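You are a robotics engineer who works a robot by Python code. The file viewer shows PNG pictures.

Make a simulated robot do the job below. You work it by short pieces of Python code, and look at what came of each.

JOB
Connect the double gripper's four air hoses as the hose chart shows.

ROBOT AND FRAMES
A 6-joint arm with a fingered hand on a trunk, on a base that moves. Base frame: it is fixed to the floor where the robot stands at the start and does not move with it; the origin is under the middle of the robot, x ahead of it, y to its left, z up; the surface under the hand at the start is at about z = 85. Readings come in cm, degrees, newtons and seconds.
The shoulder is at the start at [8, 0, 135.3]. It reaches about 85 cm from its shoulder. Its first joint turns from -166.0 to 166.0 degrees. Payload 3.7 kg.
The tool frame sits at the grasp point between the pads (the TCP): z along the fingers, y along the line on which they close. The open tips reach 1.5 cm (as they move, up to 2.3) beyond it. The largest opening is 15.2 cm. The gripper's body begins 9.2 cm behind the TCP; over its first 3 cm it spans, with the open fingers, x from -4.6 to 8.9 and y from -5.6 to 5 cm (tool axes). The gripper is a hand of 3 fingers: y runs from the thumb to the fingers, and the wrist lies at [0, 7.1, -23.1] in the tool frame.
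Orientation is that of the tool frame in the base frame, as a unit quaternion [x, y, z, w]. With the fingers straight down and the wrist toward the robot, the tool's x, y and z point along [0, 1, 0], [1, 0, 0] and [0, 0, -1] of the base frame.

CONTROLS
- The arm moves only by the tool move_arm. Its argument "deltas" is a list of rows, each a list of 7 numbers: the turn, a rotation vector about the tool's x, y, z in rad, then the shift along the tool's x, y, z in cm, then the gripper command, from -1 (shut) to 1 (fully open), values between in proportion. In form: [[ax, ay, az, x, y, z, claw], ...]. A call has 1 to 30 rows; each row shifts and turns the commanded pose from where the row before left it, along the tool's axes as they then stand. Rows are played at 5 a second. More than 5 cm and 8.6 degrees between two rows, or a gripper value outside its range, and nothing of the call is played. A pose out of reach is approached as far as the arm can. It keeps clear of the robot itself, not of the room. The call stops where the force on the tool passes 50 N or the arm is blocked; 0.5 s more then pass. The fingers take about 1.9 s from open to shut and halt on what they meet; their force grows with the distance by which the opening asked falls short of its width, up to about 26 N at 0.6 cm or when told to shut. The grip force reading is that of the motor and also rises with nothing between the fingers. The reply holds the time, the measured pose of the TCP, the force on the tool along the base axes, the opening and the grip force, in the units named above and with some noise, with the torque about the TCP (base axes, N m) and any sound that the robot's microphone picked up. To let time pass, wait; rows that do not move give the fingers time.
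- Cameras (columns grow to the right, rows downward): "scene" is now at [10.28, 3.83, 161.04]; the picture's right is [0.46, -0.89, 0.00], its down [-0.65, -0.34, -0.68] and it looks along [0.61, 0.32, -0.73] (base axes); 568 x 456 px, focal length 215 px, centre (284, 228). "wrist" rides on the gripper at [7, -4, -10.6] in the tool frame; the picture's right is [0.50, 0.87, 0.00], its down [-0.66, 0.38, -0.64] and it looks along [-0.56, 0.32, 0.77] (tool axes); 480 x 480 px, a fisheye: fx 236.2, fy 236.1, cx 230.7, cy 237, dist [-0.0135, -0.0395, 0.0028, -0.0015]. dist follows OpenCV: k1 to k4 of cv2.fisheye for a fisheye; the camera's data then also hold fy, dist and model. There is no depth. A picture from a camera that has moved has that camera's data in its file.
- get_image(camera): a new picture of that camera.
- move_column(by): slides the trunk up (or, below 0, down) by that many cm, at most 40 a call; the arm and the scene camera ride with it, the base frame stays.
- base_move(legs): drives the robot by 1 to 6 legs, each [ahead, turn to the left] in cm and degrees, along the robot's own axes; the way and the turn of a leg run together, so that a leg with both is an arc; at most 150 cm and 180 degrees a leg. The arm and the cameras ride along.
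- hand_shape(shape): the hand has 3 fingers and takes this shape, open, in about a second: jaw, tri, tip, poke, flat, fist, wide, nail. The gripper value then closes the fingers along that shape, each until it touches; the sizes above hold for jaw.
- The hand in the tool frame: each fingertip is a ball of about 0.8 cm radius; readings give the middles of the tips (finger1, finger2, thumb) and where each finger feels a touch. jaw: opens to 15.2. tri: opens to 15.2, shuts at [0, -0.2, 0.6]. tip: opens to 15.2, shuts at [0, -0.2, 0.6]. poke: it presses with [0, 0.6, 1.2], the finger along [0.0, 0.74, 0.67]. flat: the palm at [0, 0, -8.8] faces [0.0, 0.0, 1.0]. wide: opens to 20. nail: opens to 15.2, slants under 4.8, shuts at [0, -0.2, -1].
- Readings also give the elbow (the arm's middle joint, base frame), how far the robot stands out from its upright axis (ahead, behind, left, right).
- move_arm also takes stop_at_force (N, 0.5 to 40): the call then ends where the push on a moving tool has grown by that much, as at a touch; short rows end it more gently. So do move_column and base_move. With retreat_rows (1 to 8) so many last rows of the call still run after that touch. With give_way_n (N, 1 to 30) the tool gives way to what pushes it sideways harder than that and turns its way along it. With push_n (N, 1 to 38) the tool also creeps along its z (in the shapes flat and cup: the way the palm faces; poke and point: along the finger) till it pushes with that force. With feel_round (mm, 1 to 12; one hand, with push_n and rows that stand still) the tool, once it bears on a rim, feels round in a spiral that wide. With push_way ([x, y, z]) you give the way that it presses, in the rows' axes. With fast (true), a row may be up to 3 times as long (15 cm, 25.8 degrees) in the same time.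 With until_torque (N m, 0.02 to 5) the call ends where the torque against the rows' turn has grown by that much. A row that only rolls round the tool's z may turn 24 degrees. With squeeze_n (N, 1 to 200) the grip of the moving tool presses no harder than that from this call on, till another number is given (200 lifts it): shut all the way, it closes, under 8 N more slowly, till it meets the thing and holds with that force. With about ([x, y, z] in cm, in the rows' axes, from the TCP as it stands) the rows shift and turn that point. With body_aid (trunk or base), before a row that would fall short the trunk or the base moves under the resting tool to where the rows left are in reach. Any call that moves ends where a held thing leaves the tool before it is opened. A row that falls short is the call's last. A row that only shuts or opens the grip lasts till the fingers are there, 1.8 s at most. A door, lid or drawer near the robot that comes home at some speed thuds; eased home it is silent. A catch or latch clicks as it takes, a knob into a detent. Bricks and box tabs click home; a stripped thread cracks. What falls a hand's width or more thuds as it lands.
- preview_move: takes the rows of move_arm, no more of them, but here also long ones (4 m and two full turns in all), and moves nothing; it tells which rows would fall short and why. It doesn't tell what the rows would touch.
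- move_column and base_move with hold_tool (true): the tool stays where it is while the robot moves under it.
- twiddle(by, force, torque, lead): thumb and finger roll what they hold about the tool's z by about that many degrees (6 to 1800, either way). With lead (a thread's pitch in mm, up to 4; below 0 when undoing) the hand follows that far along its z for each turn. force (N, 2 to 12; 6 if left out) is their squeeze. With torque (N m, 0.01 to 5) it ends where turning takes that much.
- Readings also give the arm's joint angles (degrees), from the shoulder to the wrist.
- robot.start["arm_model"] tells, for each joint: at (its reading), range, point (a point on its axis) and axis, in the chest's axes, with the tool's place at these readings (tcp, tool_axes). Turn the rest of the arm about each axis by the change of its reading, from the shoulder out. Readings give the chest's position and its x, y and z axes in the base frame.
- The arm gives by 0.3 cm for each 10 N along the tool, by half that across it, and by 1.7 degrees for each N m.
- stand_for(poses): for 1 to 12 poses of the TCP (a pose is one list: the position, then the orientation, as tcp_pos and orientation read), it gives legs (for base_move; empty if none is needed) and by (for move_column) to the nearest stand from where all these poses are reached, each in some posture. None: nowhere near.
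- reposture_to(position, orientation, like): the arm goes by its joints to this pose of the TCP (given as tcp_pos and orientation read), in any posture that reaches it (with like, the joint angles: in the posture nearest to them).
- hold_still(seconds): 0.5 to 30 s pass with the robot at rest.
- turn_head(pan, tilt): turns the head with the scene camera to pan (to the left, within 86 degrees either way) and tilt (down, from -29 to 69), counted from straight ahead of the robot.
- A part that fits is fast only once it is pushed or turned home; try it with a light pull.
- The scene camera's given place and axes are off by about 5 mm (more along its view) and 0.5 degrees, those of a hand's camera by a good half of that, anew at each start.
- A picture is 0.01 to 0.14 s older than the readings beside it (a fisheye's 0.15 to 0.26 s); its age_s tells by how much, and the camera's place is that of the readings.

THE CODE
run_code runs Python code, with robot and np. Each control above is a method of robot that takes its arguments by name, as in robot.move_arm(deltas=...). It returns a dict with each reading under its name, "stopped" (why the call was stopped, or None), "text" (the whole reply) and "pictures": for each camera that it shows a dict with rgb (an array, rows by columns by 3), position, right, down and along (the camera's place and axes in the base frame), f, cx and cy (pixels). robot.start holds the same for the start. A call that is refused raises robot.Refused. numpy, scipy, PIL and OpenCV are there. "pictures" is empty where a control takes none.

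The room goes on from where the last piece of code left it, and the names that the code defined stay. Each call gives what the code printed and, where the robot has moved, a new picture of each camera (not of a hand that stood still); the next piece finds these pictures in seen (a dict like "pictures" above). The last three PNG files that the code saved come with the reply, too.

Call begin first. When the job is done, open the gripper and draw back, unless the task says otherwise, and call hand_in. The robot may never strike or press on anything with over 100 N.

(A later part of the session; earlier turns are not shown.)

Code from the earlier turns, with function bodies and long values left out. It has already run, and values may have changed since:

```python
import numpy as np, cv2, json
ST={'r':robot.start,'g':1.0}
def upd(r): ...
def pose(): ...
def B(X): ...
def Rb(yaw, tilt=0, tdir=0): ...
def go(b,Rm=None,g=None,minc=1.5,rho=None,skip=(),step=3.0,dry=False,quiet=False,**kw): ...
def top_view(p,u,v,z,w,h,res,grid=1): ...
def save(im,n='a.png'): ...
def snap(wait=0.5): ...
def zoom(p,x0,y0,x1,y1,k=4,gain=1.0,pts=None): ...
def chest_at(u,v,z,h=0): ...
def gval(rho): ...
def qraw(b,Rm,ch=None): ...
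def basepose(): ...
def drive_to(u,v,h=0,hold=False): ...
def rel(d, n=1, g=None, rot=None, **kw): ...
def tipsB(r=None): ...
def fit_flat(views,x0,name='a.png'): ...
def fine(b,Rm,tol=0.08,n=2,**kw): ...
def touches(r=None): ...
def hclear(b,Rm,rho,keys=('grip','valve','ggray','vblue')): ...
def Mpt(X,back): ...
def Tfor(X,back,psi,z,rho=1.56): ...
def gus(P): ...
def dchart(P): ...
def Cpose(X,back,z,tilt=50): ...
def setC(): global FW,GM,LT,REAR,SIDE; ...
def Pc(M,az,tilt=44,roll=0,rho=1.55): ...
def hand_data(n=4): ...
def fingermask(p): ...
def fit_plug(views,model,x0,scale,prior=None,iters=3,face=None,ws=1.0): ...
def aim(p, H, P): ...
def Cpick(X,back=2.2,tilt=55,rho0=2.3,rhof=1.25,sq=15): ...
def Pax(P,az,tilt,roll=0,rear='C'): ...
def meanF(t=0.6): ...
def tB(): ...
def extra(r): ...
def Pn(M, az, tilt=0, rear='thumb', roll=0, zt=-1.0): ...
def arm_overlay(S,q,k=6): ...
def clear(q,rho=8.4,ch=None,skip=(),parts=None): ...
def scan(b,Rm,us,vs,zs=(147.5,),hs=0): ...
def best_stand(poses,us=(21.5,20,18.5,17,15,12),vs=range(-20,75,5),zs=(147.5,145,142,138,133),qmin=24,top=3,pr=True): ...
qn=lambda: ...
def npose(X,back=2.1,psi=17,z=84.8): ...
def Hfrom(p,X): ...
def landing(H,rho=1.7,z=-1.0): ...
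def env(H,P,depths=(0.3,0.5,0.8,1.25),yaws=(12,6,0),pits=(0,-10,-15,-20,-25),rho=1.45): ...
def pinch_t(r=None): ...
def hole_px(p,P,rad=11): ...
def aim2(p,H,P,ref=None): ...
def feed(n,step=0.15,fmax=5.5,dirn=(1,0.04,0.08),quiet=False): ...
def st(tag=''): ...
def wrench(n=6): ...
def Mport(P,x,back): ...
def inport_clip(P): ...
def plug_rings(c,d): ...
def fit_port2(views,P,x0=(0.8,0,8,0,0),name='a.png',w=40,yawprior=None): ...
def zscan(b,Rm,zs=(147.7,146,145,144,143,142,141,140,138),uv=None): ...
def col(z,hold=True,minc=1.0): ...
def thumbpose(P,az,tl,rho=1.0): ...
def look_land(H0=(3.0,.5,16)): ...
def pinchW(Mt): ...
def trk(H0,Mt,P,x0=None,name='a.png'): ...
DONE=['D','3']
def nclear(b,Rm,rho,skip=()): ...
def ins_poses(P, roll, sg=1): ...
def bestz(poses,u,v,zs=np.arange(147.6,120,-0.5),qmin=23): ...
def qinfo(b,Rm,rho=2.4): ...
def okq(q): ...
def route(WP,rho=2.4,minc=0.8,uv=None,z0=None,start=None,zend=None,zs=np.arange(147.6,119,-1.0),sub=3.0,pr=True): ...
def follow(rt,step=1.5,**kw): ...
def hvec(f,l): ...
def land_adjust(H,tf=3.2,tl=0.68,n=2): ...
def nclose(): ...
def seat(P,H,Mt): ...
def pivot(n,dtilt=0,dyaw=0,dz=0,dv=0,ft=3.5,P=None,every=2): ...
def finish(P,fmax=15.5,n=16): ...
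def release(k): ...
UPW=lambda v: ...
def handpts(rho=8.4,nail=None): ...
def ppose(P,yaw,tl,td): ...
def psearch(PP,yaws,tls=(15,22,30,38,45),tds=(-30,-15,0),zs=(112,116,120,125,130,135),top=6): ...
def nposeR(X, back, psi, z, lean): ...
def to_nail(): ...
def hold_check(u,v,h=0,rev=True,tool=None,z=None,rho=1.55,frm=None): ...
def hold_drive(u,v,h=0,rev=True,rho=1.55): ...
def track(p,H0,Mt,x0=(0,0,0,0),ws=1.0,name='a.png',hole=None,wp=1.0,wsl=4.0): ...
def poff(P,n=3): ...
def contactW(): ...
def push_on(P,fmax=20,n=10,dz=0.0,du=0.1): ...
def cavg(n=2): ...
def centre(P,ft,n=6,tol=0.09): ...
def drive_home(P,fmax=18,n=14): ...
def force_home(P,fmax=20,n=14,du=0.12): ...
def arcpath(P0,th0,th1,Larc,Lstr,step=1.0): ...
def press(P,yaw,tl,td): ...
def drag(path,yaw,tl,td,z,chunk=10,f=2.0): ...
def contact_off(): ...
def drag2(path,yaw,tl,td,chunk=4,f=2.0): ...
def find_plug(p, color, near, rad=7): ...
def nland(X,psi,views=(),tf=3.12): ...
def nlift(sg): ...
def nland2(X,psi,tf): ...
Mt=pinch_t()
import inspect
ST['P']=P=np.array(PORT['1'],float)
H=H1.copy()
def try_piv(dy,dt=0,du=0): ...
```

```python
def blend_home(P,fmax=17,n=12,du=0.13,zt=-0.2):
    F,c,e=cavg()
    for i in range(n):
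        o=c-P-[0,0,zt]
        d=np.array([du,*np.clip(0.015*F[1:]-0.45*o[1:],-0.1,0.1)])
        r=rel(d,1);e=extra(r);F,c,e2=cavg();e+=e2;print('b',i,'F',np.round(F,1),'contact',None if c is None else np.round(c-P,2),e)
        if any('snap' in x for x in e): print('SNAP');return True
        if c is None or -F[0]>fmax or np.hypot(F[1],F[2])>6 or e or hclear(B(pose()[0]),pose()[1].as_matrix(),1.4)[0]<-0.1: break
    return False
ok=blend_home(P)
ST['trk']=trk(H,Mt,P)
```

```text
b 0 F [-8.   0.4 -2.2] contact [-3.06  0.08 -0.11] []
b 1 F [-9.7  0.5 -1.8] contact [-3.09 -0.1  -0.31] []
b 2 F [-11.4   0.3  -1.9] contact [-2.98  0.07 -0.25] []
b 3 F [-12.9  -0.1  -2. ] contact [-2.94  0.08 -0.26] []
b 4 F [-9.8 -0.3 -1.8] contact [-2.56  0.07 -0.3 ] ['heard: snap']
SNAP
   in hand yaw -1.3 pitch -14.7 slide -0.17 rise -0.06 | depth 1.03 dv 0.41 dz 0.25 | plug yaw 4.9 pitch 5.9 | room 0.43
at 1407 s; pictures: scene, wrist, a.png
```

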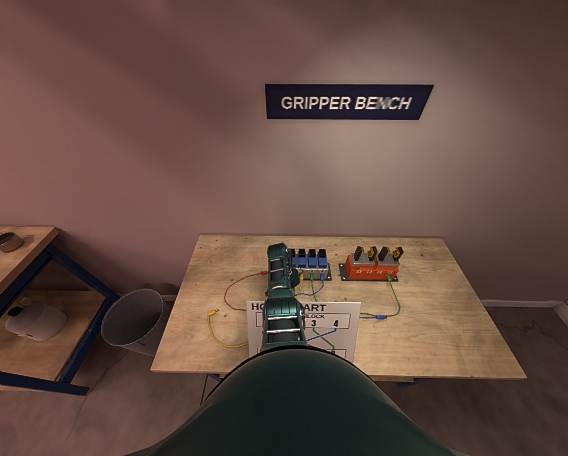

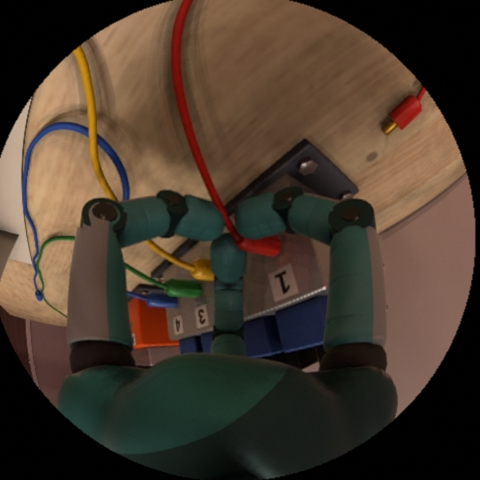

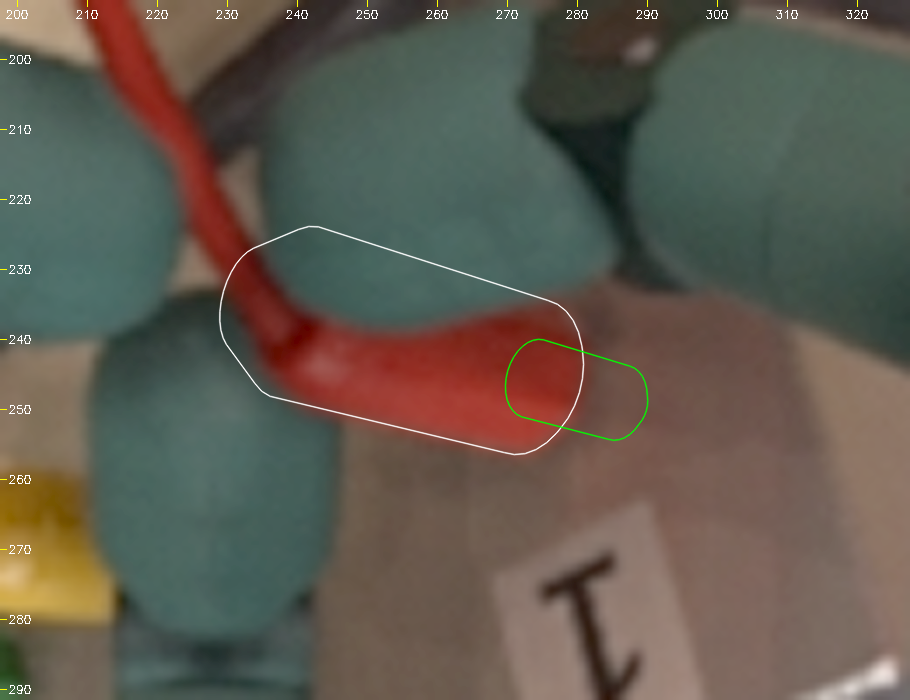

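```python
release('1')
print(DONE)
```

```text
0 F [-7.7 -0.2 -2.9] tcp [76.09 41.57 88.89] g 0.1 [[0.6, 0.8, -0.6], [-0.6, 0.8, -0.7], None] [ 0.05 -1.24 -0.96] []
1 F [-4.1  0.2 -2.1] tcp [76.09 41.56 88.89] g 0.1 [[0.6, 0.8, -0.6], [-0.5, 0.9, -0.7], None] [ 0.05 -1.24 -0.96] []
2 F [-2.9 -0.1 -2.4] tcp [76.08 41.56 88.91] g 0.0 [[0.5, 0.8, -0.5], [-0.5, 0.8, -0.7], None] [ 0.05 -1.24 -0.96] []
3 F [-1.5  0.4 -2.6] tcp [76.07 41.56 88.94] g 0.2 [[0.6, 0.8, -0.6], [-0.5, 0.8, -0.7], None] [ 0.05 -1.24 -0.96] []
4 F [ 1.3  0.1 -2.5] tcp [76.08 41.4  89.08] g 0.1 [[0.6, 0.8, -0.6], [-0.5, 0.8, -0.7], None] [ 0.05 -1.24 -0.96] []
5 F [ 0.6 -0.3 -3.4] tcp [75.9  41.48 89.03] g 0.0 [[0.4, 1.0, -1.0], [-0.3, 0.9, -1.1], None] [ 0.05 -1.24 -0.96] []
6 F [ 0.5 -0.  -2. ] tcp [75.59 41.38 89.07] g 0.0 [[0.3, 0.9, -0.9], [-0.4, 0.8, -0.9], None] [-0.04 -1.34 -0.9 ] []
7 F [ 2.7  0.  -0.6] tcp [75.53 41.45 89.1 ] g 0.1 [[0.3, 0.8, -0.6], None, None] [-0.03 -1.12 -0.93] []
open F [-0.1  0.1 -0.1] tcp [75.28 41.36 89.07] g 0.1 [None, None, None] [ 0.07 -1.95 -1.02] []
up F [-0.1  0.1  0.1] tcp [74.23 41.93 91.79] g 0.1 [None, None, None] [-0.04 -2.38 -1.02] []
[-4.7, 25.9, 0.0, 64.3, -13.3, -109.6, 0.8]
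['D', '3', '4', '2', '1']
at 1422 s; pictures: scene, wrist, a.png
```

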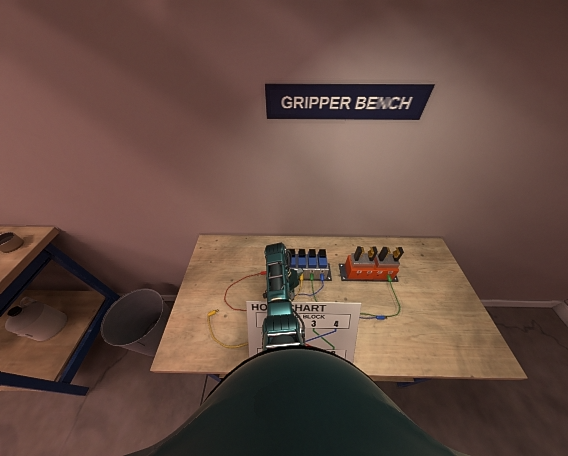

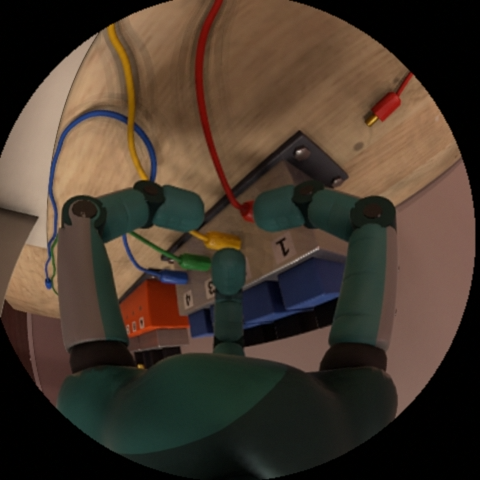

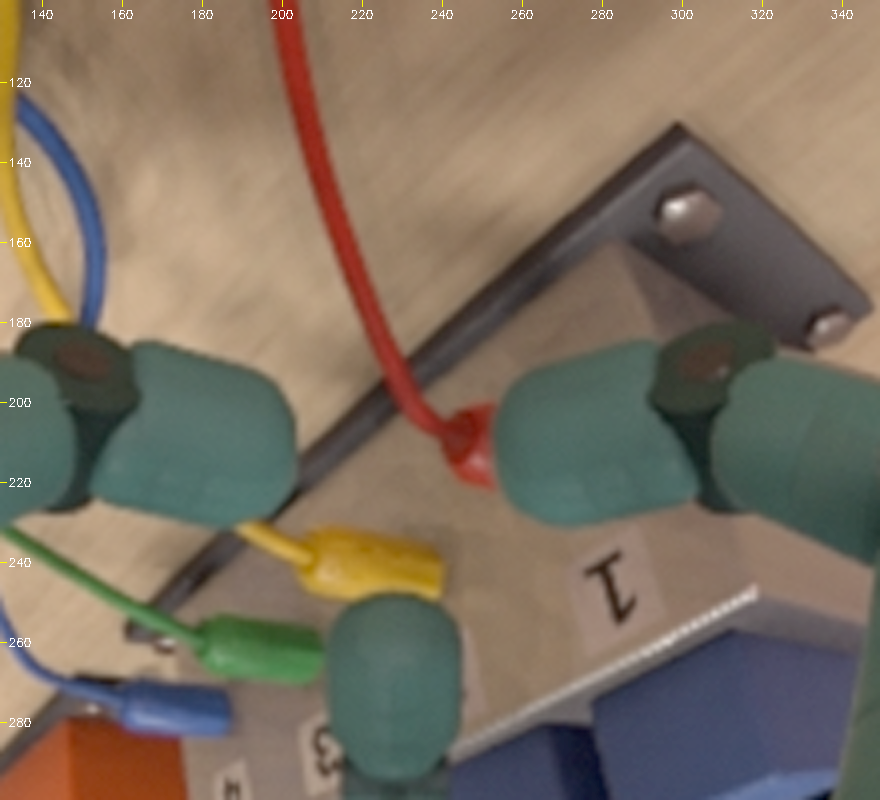

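```python
rt=route([([75,43,95],Rb(0,31,0)),([78,48,101],Rb(0,45,0)),([80,52,108],Rb(0,58,0))],rho=2.4)
if rt: follow(rt)
a=snap();save(top_view(a,72,58,85.5,50,40,18,2),'a.png')
```

```text
route ok; trunk [] min arm room 2.3 hand room (2.22, 'valve') (2.61, '1')
at [ 79.93  51.87 108.15] [-12.9, 16.1, 0.0, 105.0, -4.3, -103.5, 12.5] chest 147.6 [None, None, None]
at 1426 s; pictures: scene, wrist, a.png
```

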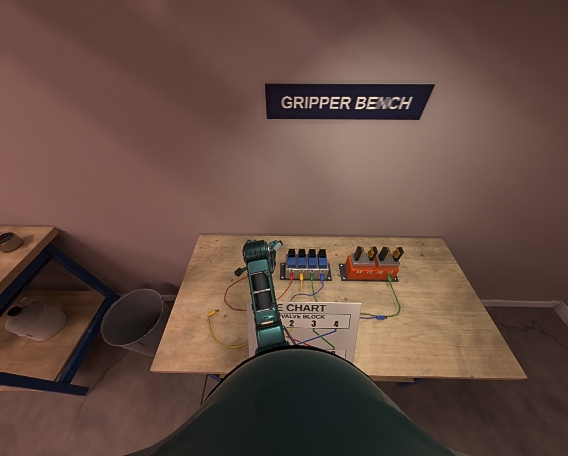

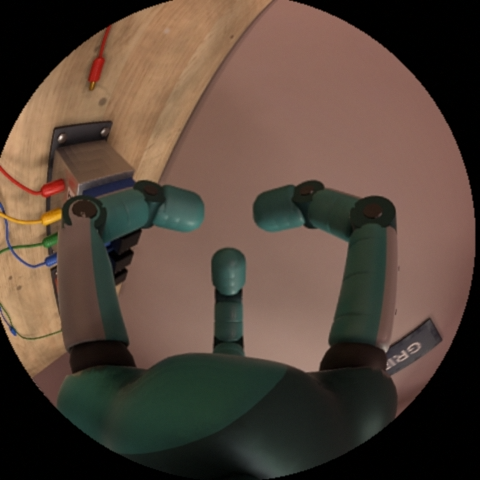

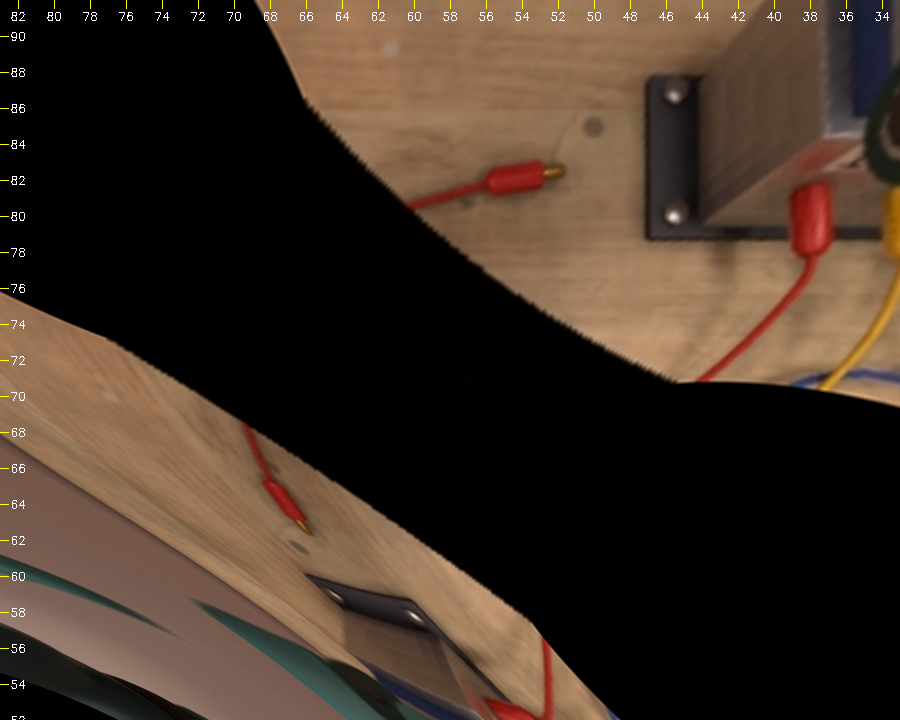

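```python
X=find_plug(a,'red',[82,54],5);print(X)
X=fit_flat([a],X)
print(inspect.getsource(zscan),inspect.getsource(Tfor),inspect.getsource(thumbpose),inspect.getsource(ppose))
for XX in [X,[78,60,-65],[75,64,-60],[72,66,-50]]:
  for psi in (-16,):
    T,Rm=npose(np.array(XX,float),2.3,psi)
    print(np.round(XX,1),'hand',hclear(T,Rm,2.35,keys=('grip','valve','ggray','vblue','vblack','vplate','foot')))
    for (u,v) in [(21.5,50),(21.5,60),(21.5,66),(21.5,72),(21.5,80)]:
        best=[]
        for z in np.arange(147.6,112,-2.):
            ch=chest_at(u,v,z);q=qraw(T,Rm,ch)
            if okq(q): best.append((clear(q,2.35,ch,parts=('fore','upper','wrist','flange','palm','cam'))[0][0],round(z,1),int(q[3]),int(q[5])))
        print('  ',u,v,max(best) if best else None)
```

```text
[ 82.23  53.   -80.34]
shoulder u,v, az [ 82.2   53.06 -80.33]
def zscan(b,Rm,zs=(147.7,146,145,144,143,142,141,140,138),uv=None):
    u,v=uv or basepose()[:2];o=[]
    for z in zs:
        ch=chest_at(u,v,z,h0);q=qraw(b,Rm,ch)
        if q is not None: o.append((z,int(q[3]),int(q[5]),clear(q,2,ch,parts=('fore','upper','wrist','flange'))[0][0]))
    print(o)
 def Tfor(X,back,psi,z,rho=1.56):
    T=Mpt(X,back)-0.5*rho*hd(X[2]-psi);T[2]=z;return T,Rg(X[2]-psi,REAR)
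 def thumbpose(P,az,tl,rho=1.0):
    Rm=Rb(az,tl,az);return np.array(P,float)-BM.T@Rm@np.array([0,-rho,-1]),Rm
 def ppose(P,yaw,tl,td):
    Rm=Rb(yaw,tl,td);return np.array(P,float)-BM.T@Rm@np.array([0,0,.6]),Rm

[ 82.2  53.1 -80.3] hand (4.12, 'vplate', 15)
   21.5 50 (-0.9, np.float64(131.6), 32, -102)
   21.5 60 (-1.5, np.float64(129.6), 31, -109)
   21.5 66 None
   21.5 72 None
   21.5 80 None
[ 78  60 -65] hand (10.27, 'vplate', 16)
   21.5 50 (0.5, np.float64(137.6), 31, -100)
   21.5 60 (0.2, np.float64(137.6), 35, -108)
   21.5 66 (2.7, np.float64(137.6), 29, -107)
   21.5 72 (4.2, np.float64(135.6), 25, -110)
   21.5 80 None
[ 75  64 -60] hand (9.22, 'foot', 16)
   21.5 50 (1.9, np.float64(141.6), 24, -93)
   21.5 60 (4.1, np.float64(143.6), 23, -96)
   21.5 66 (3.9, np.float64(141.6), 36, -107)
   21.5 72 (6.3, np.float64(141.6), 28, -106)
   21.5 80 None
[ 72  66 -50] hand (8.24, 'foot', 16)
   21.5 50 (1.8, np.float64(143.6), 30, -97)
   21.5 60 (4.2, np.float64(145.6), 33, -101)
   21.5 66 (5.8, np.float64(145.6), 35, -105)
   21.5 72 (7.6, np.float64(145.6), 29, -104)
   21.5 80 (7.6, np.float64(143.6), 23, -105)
at 1426 s; pictures: a.png
```

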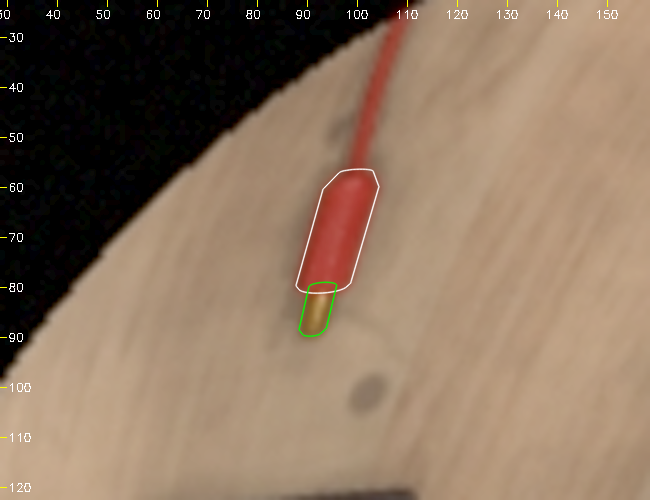

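```python
go([81,50,119],Rb(0,72,0))
drive_to(21.5,69)
s=robot.get_image(camera='scene')['pictures']['scene']
save(zoom(s,180,230,420,380,4,1.3),'b.png')
```

```text
clear ('chart', (6.4, 'palm', 0)) q [ -11.   17.    0.  120.   -6. -106.    8.]
at [ 81.05  50.03 119.12] F [-0.21 -0.24  0.4 ] open 2.98
drive clearance 10.8
None [21.3 68.   1.3] [ 82.18  75.29 119.05] [-10.6, 17.3, 0.0, 119.8, -6.0, -105.5, 7.9]
at 1437 s; pictures: scene, wrist, b.png
```

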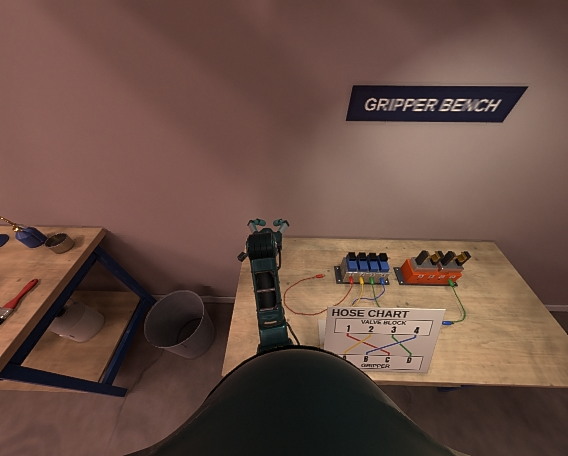

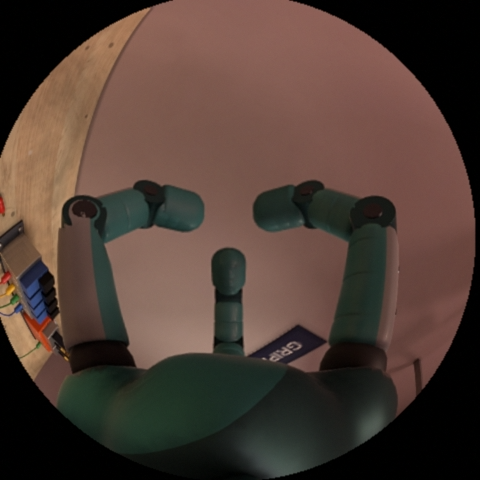

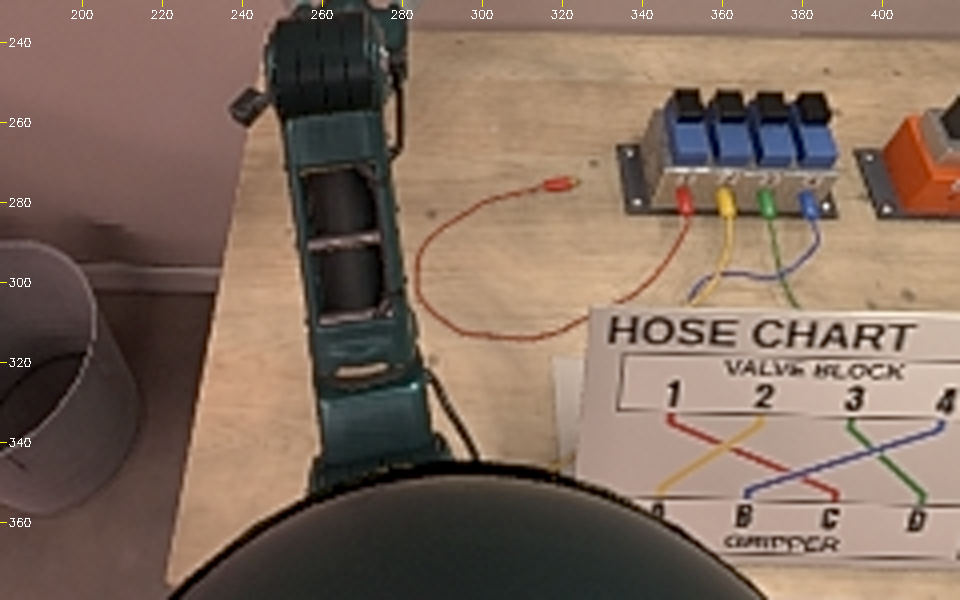

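```python
rt=route([([77,72,106],Rb(0,50,0)),([73,68,96],Rb(0,27,0))],rho=2.4)
if rt: follow(rt)
a=snap();save(top_view(a,70,64,85.4,40,40,22,2),'a.png')
```

```text
no route
[([82.0, 75.0, 119.0], np.float64(17.3), [144.6, 147.7]), ([81.0, 75.0, 116.0], np.float64(17.1), [144.6, 147.7]), ([80.0, 74.0, 114.0], np.float64(17.0), [145.6, 147.7]), ([79.0, 73.0, 111.0], np.float64(16.0), [146.6, 147.7]), ([78.0, 73.0, 109.0], np.float64(14.6), [146.6, 147.7]), ([77.0, 72.0, 106.0], np.float64(13.3), [147.6, 147.7]), ([76.0, 71.0, 104.0], np.float64(-99.0), None), ([75.0, 70.0, 101.0], np.float64(-99.0), None), ([74.0, 69.0, 98.0], np.float64(-99.0), None), ([73.0, 68.0, 96.0], np.float64(-99.0), None)]
at 1437 s; pictures: scene, wrist, a.png
```

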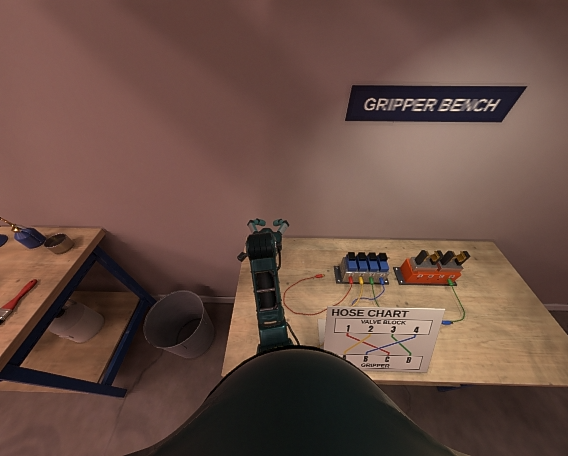

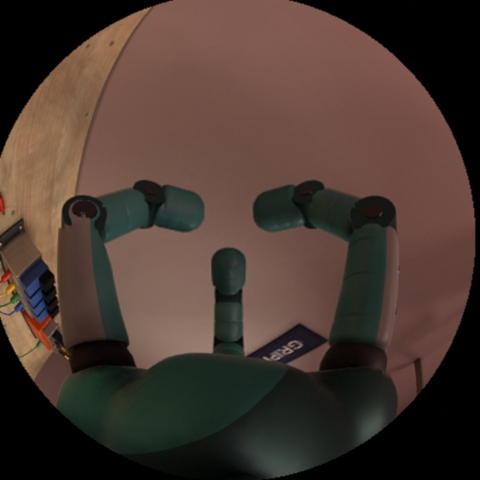

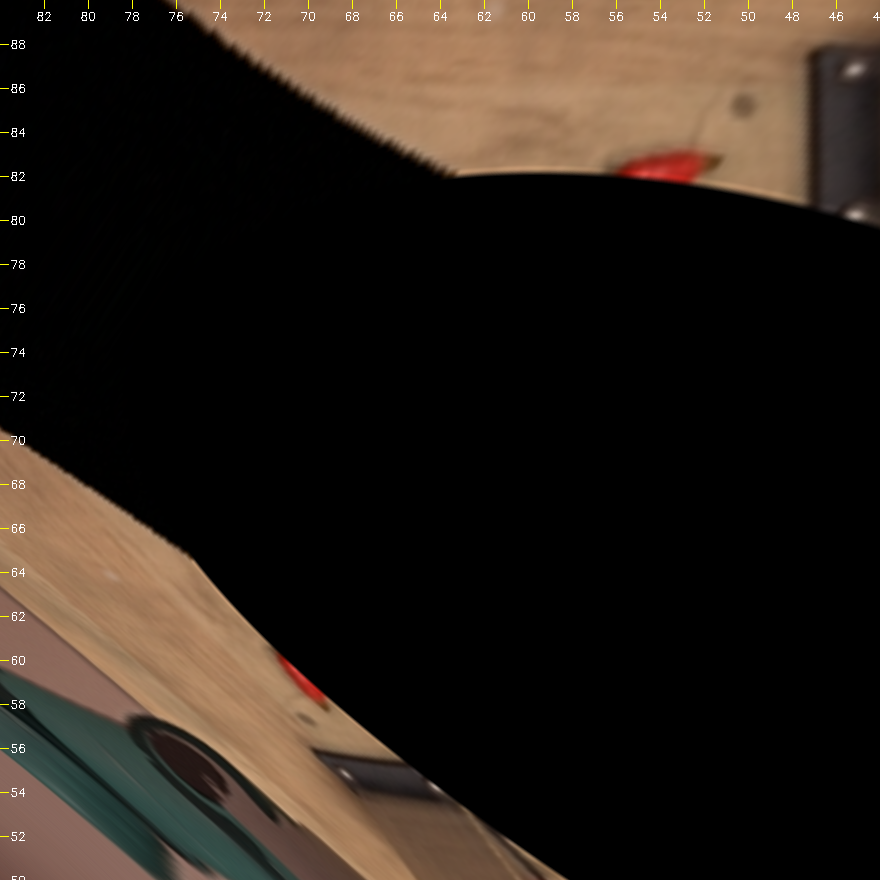

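```python
rt=route([([80,72,108],Rb(0,58,0)),([78,70,101],Rb(0,45,0)),([76,66,94],Rb(0,27,0))],rho=2.4)
if rt: follow(rt)
a=snap();save(top_view(a,70,64,85.4,40,40,22,2),'a.png')
```

```text
route ok; trunk [] min arm room 9.4 hand room (13.74, 'foot') (9, None)
at [76.09 66.04 93.9 ] [4.1, 22.1, 0.0, 76.0, -0.9, -110.9, -3.2] chest 147.7 [None, None, None]
at 1442 s; pictures: scene, wrist, a.png
```

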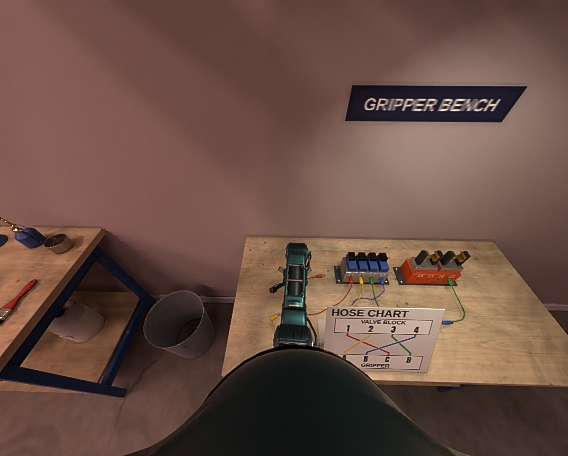

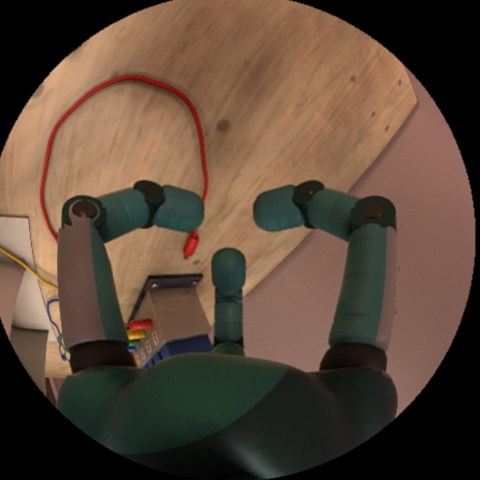

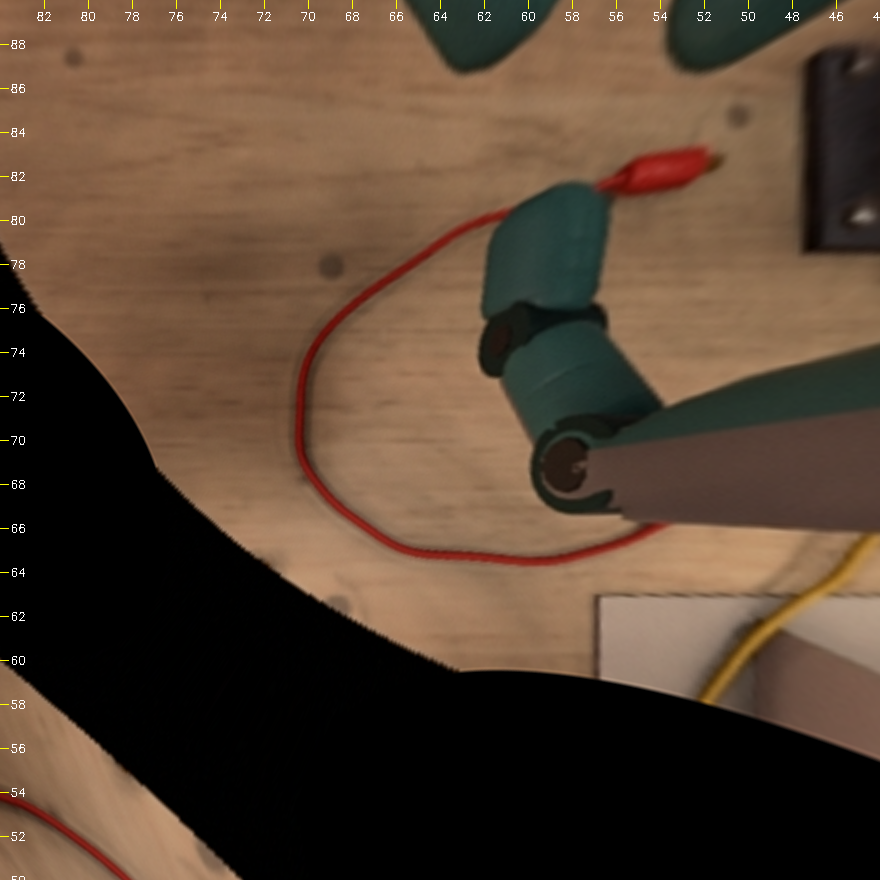

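```python
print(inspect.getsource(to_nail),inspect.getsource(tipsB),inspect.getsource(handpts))
psearch([([77.2,66.2,85.9],0),([71,76,85.9],0)],yaws=(0,30,-30),tls=(15,22,30),tds=(-15,0,15),zs=(140,144,147.6))
```

```text
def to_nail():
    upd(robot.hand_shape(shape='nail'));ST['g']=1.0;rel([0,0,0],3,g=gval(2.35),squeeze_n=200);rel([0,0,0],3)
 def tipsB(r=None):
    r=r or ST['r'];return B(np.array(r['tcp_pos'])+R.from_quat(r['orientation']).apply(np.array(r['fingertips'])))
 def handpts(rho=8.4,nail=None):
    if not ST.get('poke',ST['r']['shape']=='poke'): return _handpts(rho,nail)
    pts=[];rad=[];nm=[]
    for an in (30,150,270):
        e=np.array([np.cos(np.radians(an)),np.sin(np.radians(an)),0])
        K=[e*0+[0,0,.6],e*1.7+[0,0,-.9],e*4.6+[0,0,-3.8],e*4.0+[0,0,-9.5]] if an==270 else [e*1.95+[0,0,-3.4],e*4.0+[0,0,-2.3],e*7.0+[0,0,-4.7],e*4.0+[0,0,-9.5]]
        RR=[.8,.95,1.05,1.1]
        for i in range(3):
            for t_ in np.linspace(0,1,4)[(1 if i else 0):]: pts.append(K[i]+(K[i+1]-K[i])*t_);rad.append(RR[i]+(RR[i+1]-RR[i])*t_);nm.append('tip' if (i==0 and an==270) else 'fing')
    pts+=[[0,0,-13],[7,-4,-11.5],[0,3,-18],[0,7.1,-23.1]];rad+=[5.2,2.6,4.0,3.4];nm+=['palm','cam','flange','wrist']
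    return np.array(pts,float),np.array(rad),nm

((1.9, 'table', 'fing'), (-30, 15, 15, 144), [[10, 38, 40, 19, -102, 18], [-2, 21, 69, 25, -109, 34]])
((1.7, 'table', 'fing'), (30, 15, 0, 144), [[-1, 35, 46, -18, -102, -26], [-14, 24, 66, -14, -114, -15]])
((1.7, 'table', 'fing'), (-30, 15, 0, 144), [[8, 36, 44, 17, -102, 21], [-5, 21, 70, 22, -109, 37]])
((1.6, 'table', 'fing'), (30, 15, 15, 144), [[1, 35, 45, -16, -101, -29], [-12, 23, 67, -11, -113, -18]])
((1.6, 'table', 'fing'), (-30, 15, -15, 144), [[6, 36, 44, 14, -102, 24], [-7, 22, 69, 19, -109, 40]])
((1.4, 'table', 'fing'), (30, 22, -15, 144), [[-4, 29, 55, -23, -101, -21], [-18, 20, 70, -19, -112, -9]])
at 1442 s; pictures: none, as the robot has not moved
```

```python
upd(robot.hand_shape(shape='poke'));print(ST['r']['shape'],ST.get('poke'),ST['g'],np.round(ST['r']['fingertips'],2))
PO=(-30,15,15)
rt=route([ppose([77.2,66.2,89.5],*PO)],rho=2.4,zend=144.0)
```

```text
poke None -0.5921052631578947 [[ 1.55  0.99 -3.1 ]
 [-1.59  0.81 -3.19]
 [ 0.05  0.56  0.4 ]]
route ok; trunk [(3, 144.0)] min arm room 5.2 hand room (13.93, 'vplate') (9, None)
at 1444 s; pictures: scene, wrist
```

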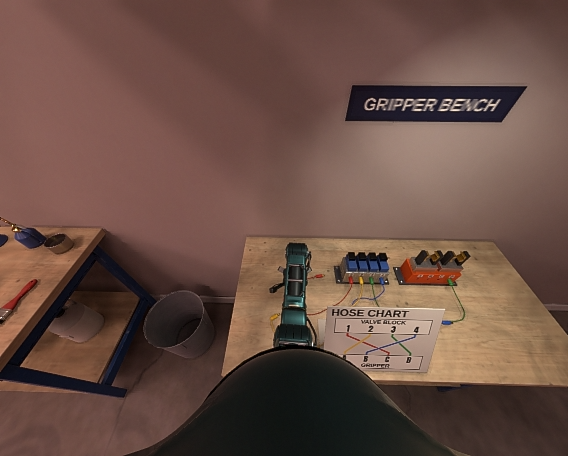

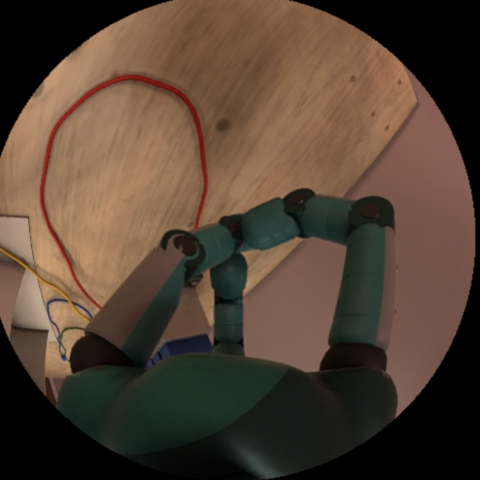

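```python
follow(rt);a=snap();print(np.round(ST['r']['fingertips'],2),tipsB()[2])
im=top_view(a,77,66,85.2,14,14,60,1);save(im,'a.png')
```

```text
column 144.15 clear 5.3 None [76.96 66.25 90.08] [9.8, 35.1, 0.0, 52.5, 20.4, -111.5, 21.6]
at [76.96 66.25 90.08] [9.8, 35.1, 0.0, 52.5, 20.4, -111.5, 21.6] chest 144.15 [None, None, None]
[[ 1.73  1.01 -3.37]
 [-1.67  0.99 -3.44]
 [-0.07  0.13  0.57]] [77.19 66.17 89.52]
at 1447 s; pictures: scene, wrist, a.png
```

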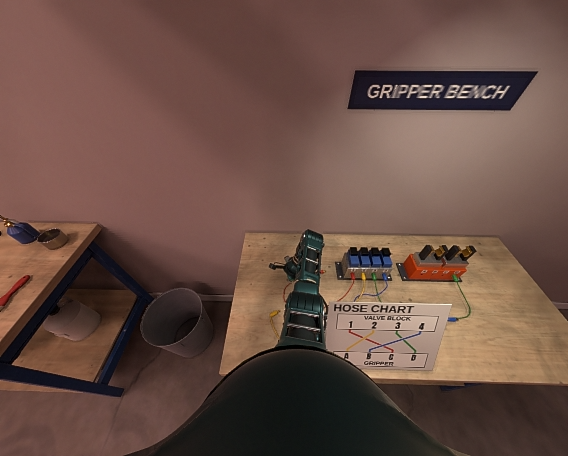

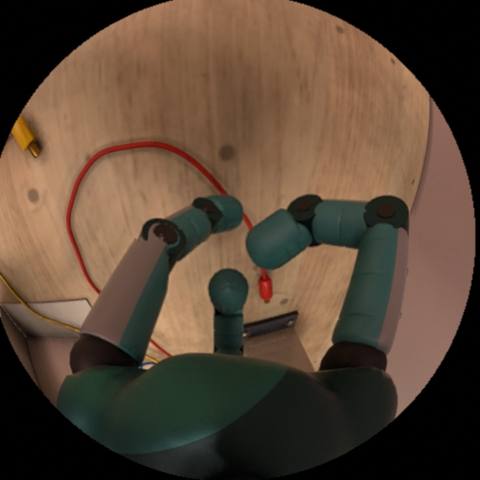

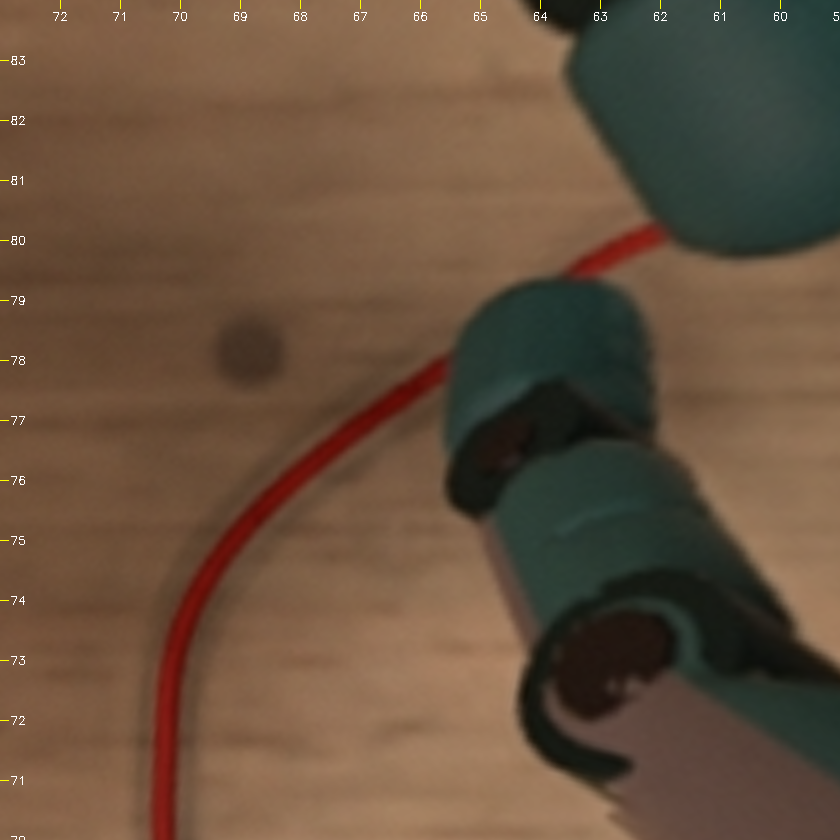

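```python
z=press([77.25,66.5],*PO)
path=arcpath([77.25,66.5,0],125,130,5,6)
path=[(p_,0.) for p_,_ in path]
if touches()[2] is None: drag(path,*PO,z,chunk=6)
a=snap();save(top_view(a,72,66,85.4,30,30,28,2),'a.png')
```

```text
clear ('table', (1.0, 'tip', 11)) q [   9.   37.    0.   42.   19. -104.   19.]
at [77.16 66.38 87.44] F [0.81 0.64 0.2 ] open 0.01
press F [ 0.5 -0.   0.3] tcp [77.09 66.57 86.79] g 0.1 [None, None, None] [0.03 0.02 0.66] []
tip [77.29 66.63 86.16]
[] F [ 1.3 -1.5  2.9] tcp [73.43 71.09 86.94] g 0.1 [None, None, None] [ 0.   -0.05  0.66] []
   tip [73.56 71.16 86.29]
[] F [ 0.  -0.1  1.4] tcp [70.18 75.03 86.86] g 0.0 [None, None, None] [0.07 0.02 0.6 ] []
   tip [70.38 75.12 86.3 ]
at 1459 s; pictures: scene, wrist, a.png
```

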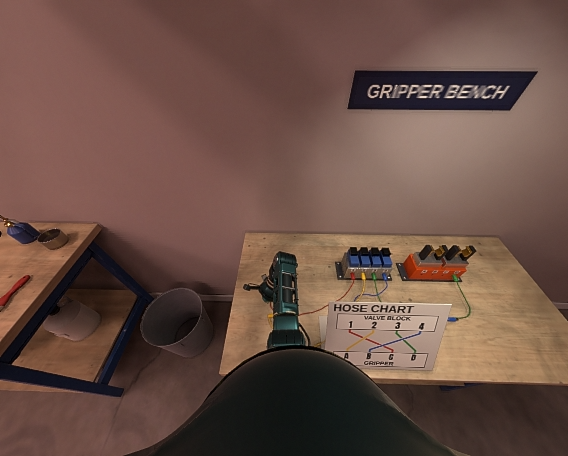

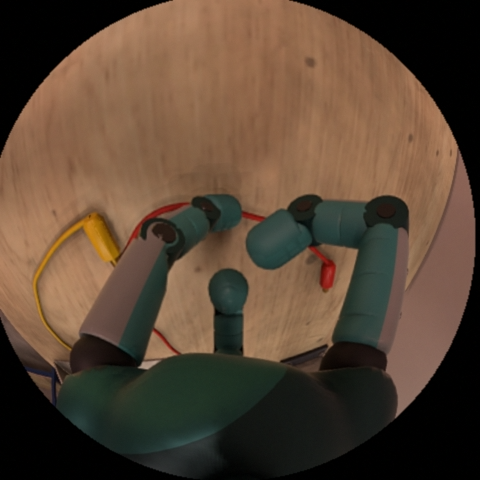

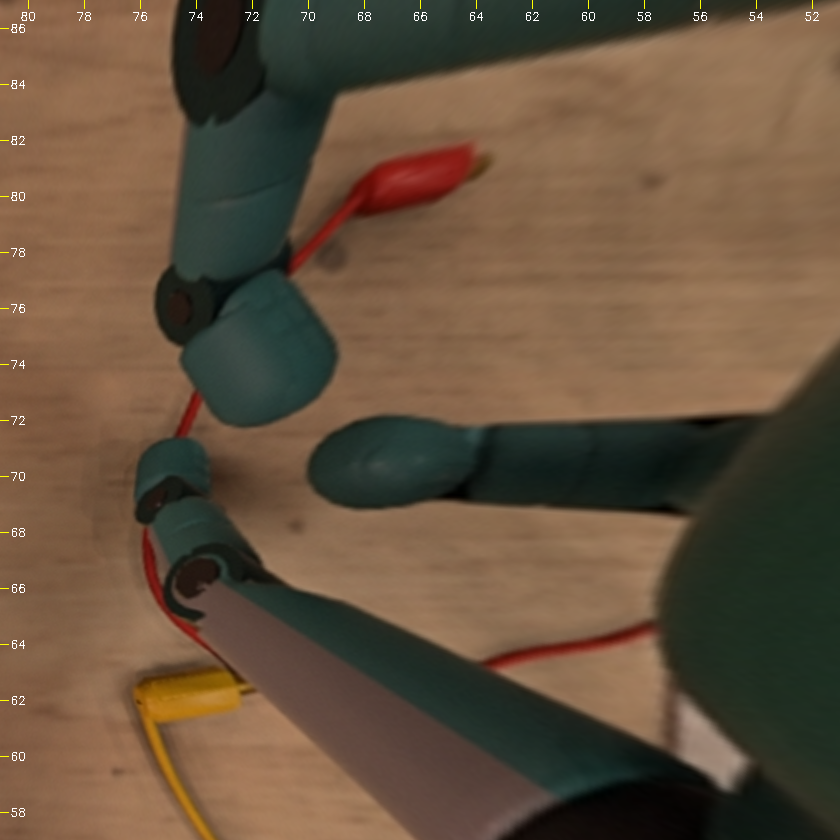

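```python
rel([0,0,1.0],4);rel([0,0,4.0],4);a=snap()
X=find_plug(a,'red',[80.5,66],5);print(X)
def pickscan(XX,psi=-16,stands=None):
    T,Rm=npose(np.array(XX,float),2.3,psi)
    print(np.round(XX,1),'hand',hclear(T,Rm,2.35,keys=('grip','valve','ggray','vblue','vblack','vplate','foot')))
    for (u,v) in stands or [basepose()[:2]]:
        best=[]
        for z in np.arange(147.6,112,-1.):
            ch=chest_at(u,v,z);q=qraw(T,Rm,ch)
            if okq(q): best.append((clear(q,2.35,ch,parts=('fore','upper','wrist','flange','palm','cam'))[0][0],round(float(z),1),int(q[3]),int(q[5])))
        print('  ',round(u,1),round(v,1),best)
pickscan([80.8,64.5,-73]);pickscan([78,66,-60]);pickscan([76,67,-50])
save(top_view(a,72,66,85.4,30,30,28,2),'a.png')
```

```text
[ 80.69  65.4  -74.24]
[ 80.8  64.5 -73. ] hand (13.79, 'foot', 16)
   21.2 68.0 [(5.0, 133.6, 25, -105), (4.2, 132.6, 31, -108), (3.8, 131.6, 36, -111)]
[ 78  66 -60] hand (12.34, 'foot', 16)
   21.2 68.0 [(6.1, 137.6, 29, -108), (5.4, 136.6, 35, -112)]
[ 76  67 -50] hand (11.56, 'foot', 16)
   21.2 68.0 [(7.3, 140.6, 28, -107), (6.8, 139.6, 35, -112)]
at 1462 s; pictures: scene, wrist, a.png
```

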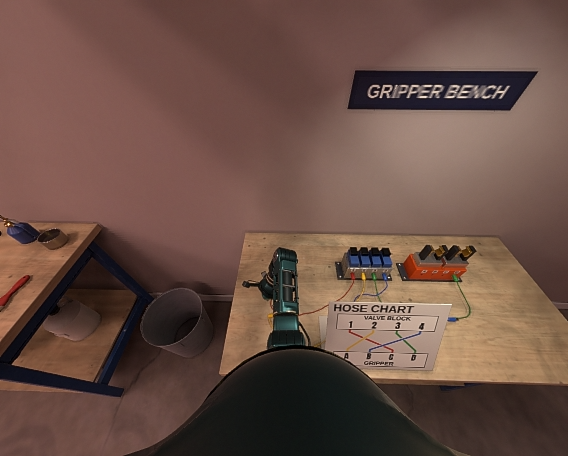

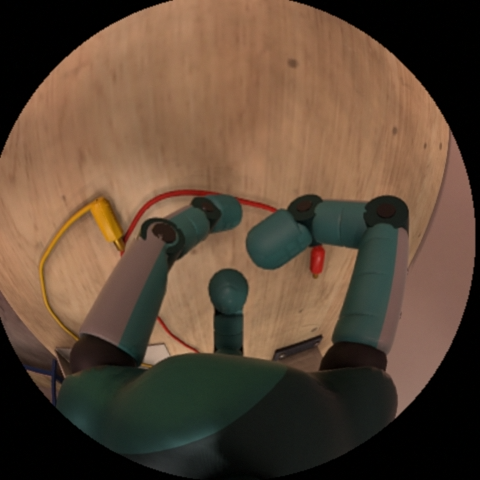

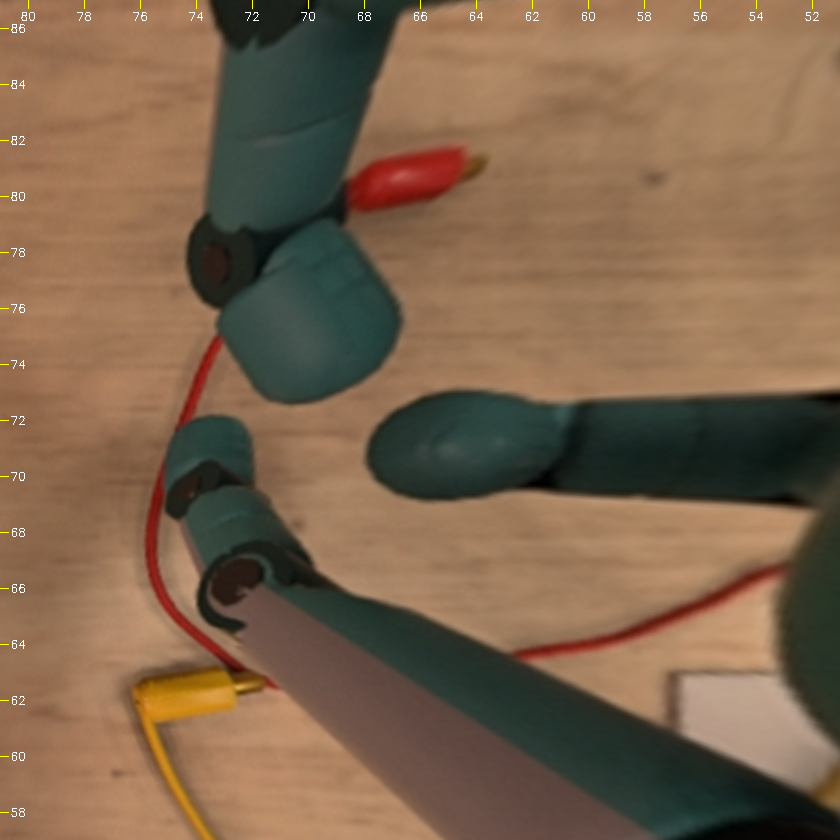

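```python
S=np.array([76.1,69.8]);E=np.array([78.45,71.5])
go(*ppose([*S,87.5],*PO),minc=0.3,step=1.0);fine(*ppose([*S,86.6],*PO))
rel([0,0,-1.0],10,stop_at_force=1.5);st('down');print(tipsB()[2])
rel([0,0,0.08],1);st('');print(tipsB()[2])
t=tipsB()[2];rel([E[0]-t[0],E[1]-t[1],0],10,stop_at_force=3);st('pushed');print(tipsB()[2])
rel([-0.5,-0.3,0.5],3);rel([-3,-2,4],5);a=snap()
save(top_view(a,77,68,85.4,16,16,50,1),'a.png')
```

```text
clear ('table', (1.7, 'tip', 11)) q [   6.   32.    0.   53.   22. -108.   24.]
at [76.08 69.62 87.89] F [-0.39 -0.16 -0.4 ] open 0.01
down F [ 0.1 -0.1  0.5] tcp [76.01 69.71 86.59] g 0.0 [None, None, [-0.5, 0.2, 1.6]] [0.05 0.01 0.54] []
[76.18 69.79 86.08]
 F [ 0.4 -0.   0.3] tcp [76.1  69.72 86.62] g 0.1 [None, None, None] [0.05 0.01 0.54] []
[76.27 69.8  86.11]
pushed F [ 0.  -0.4  0.1] tcp [78.16 71.34 86.71] g 0.0 [None, None, None] [0.05 0.01 0.54] []
[78.33 71.41 86.2 ]
at 1475 s; pictures: scene, wrist, a.png
```

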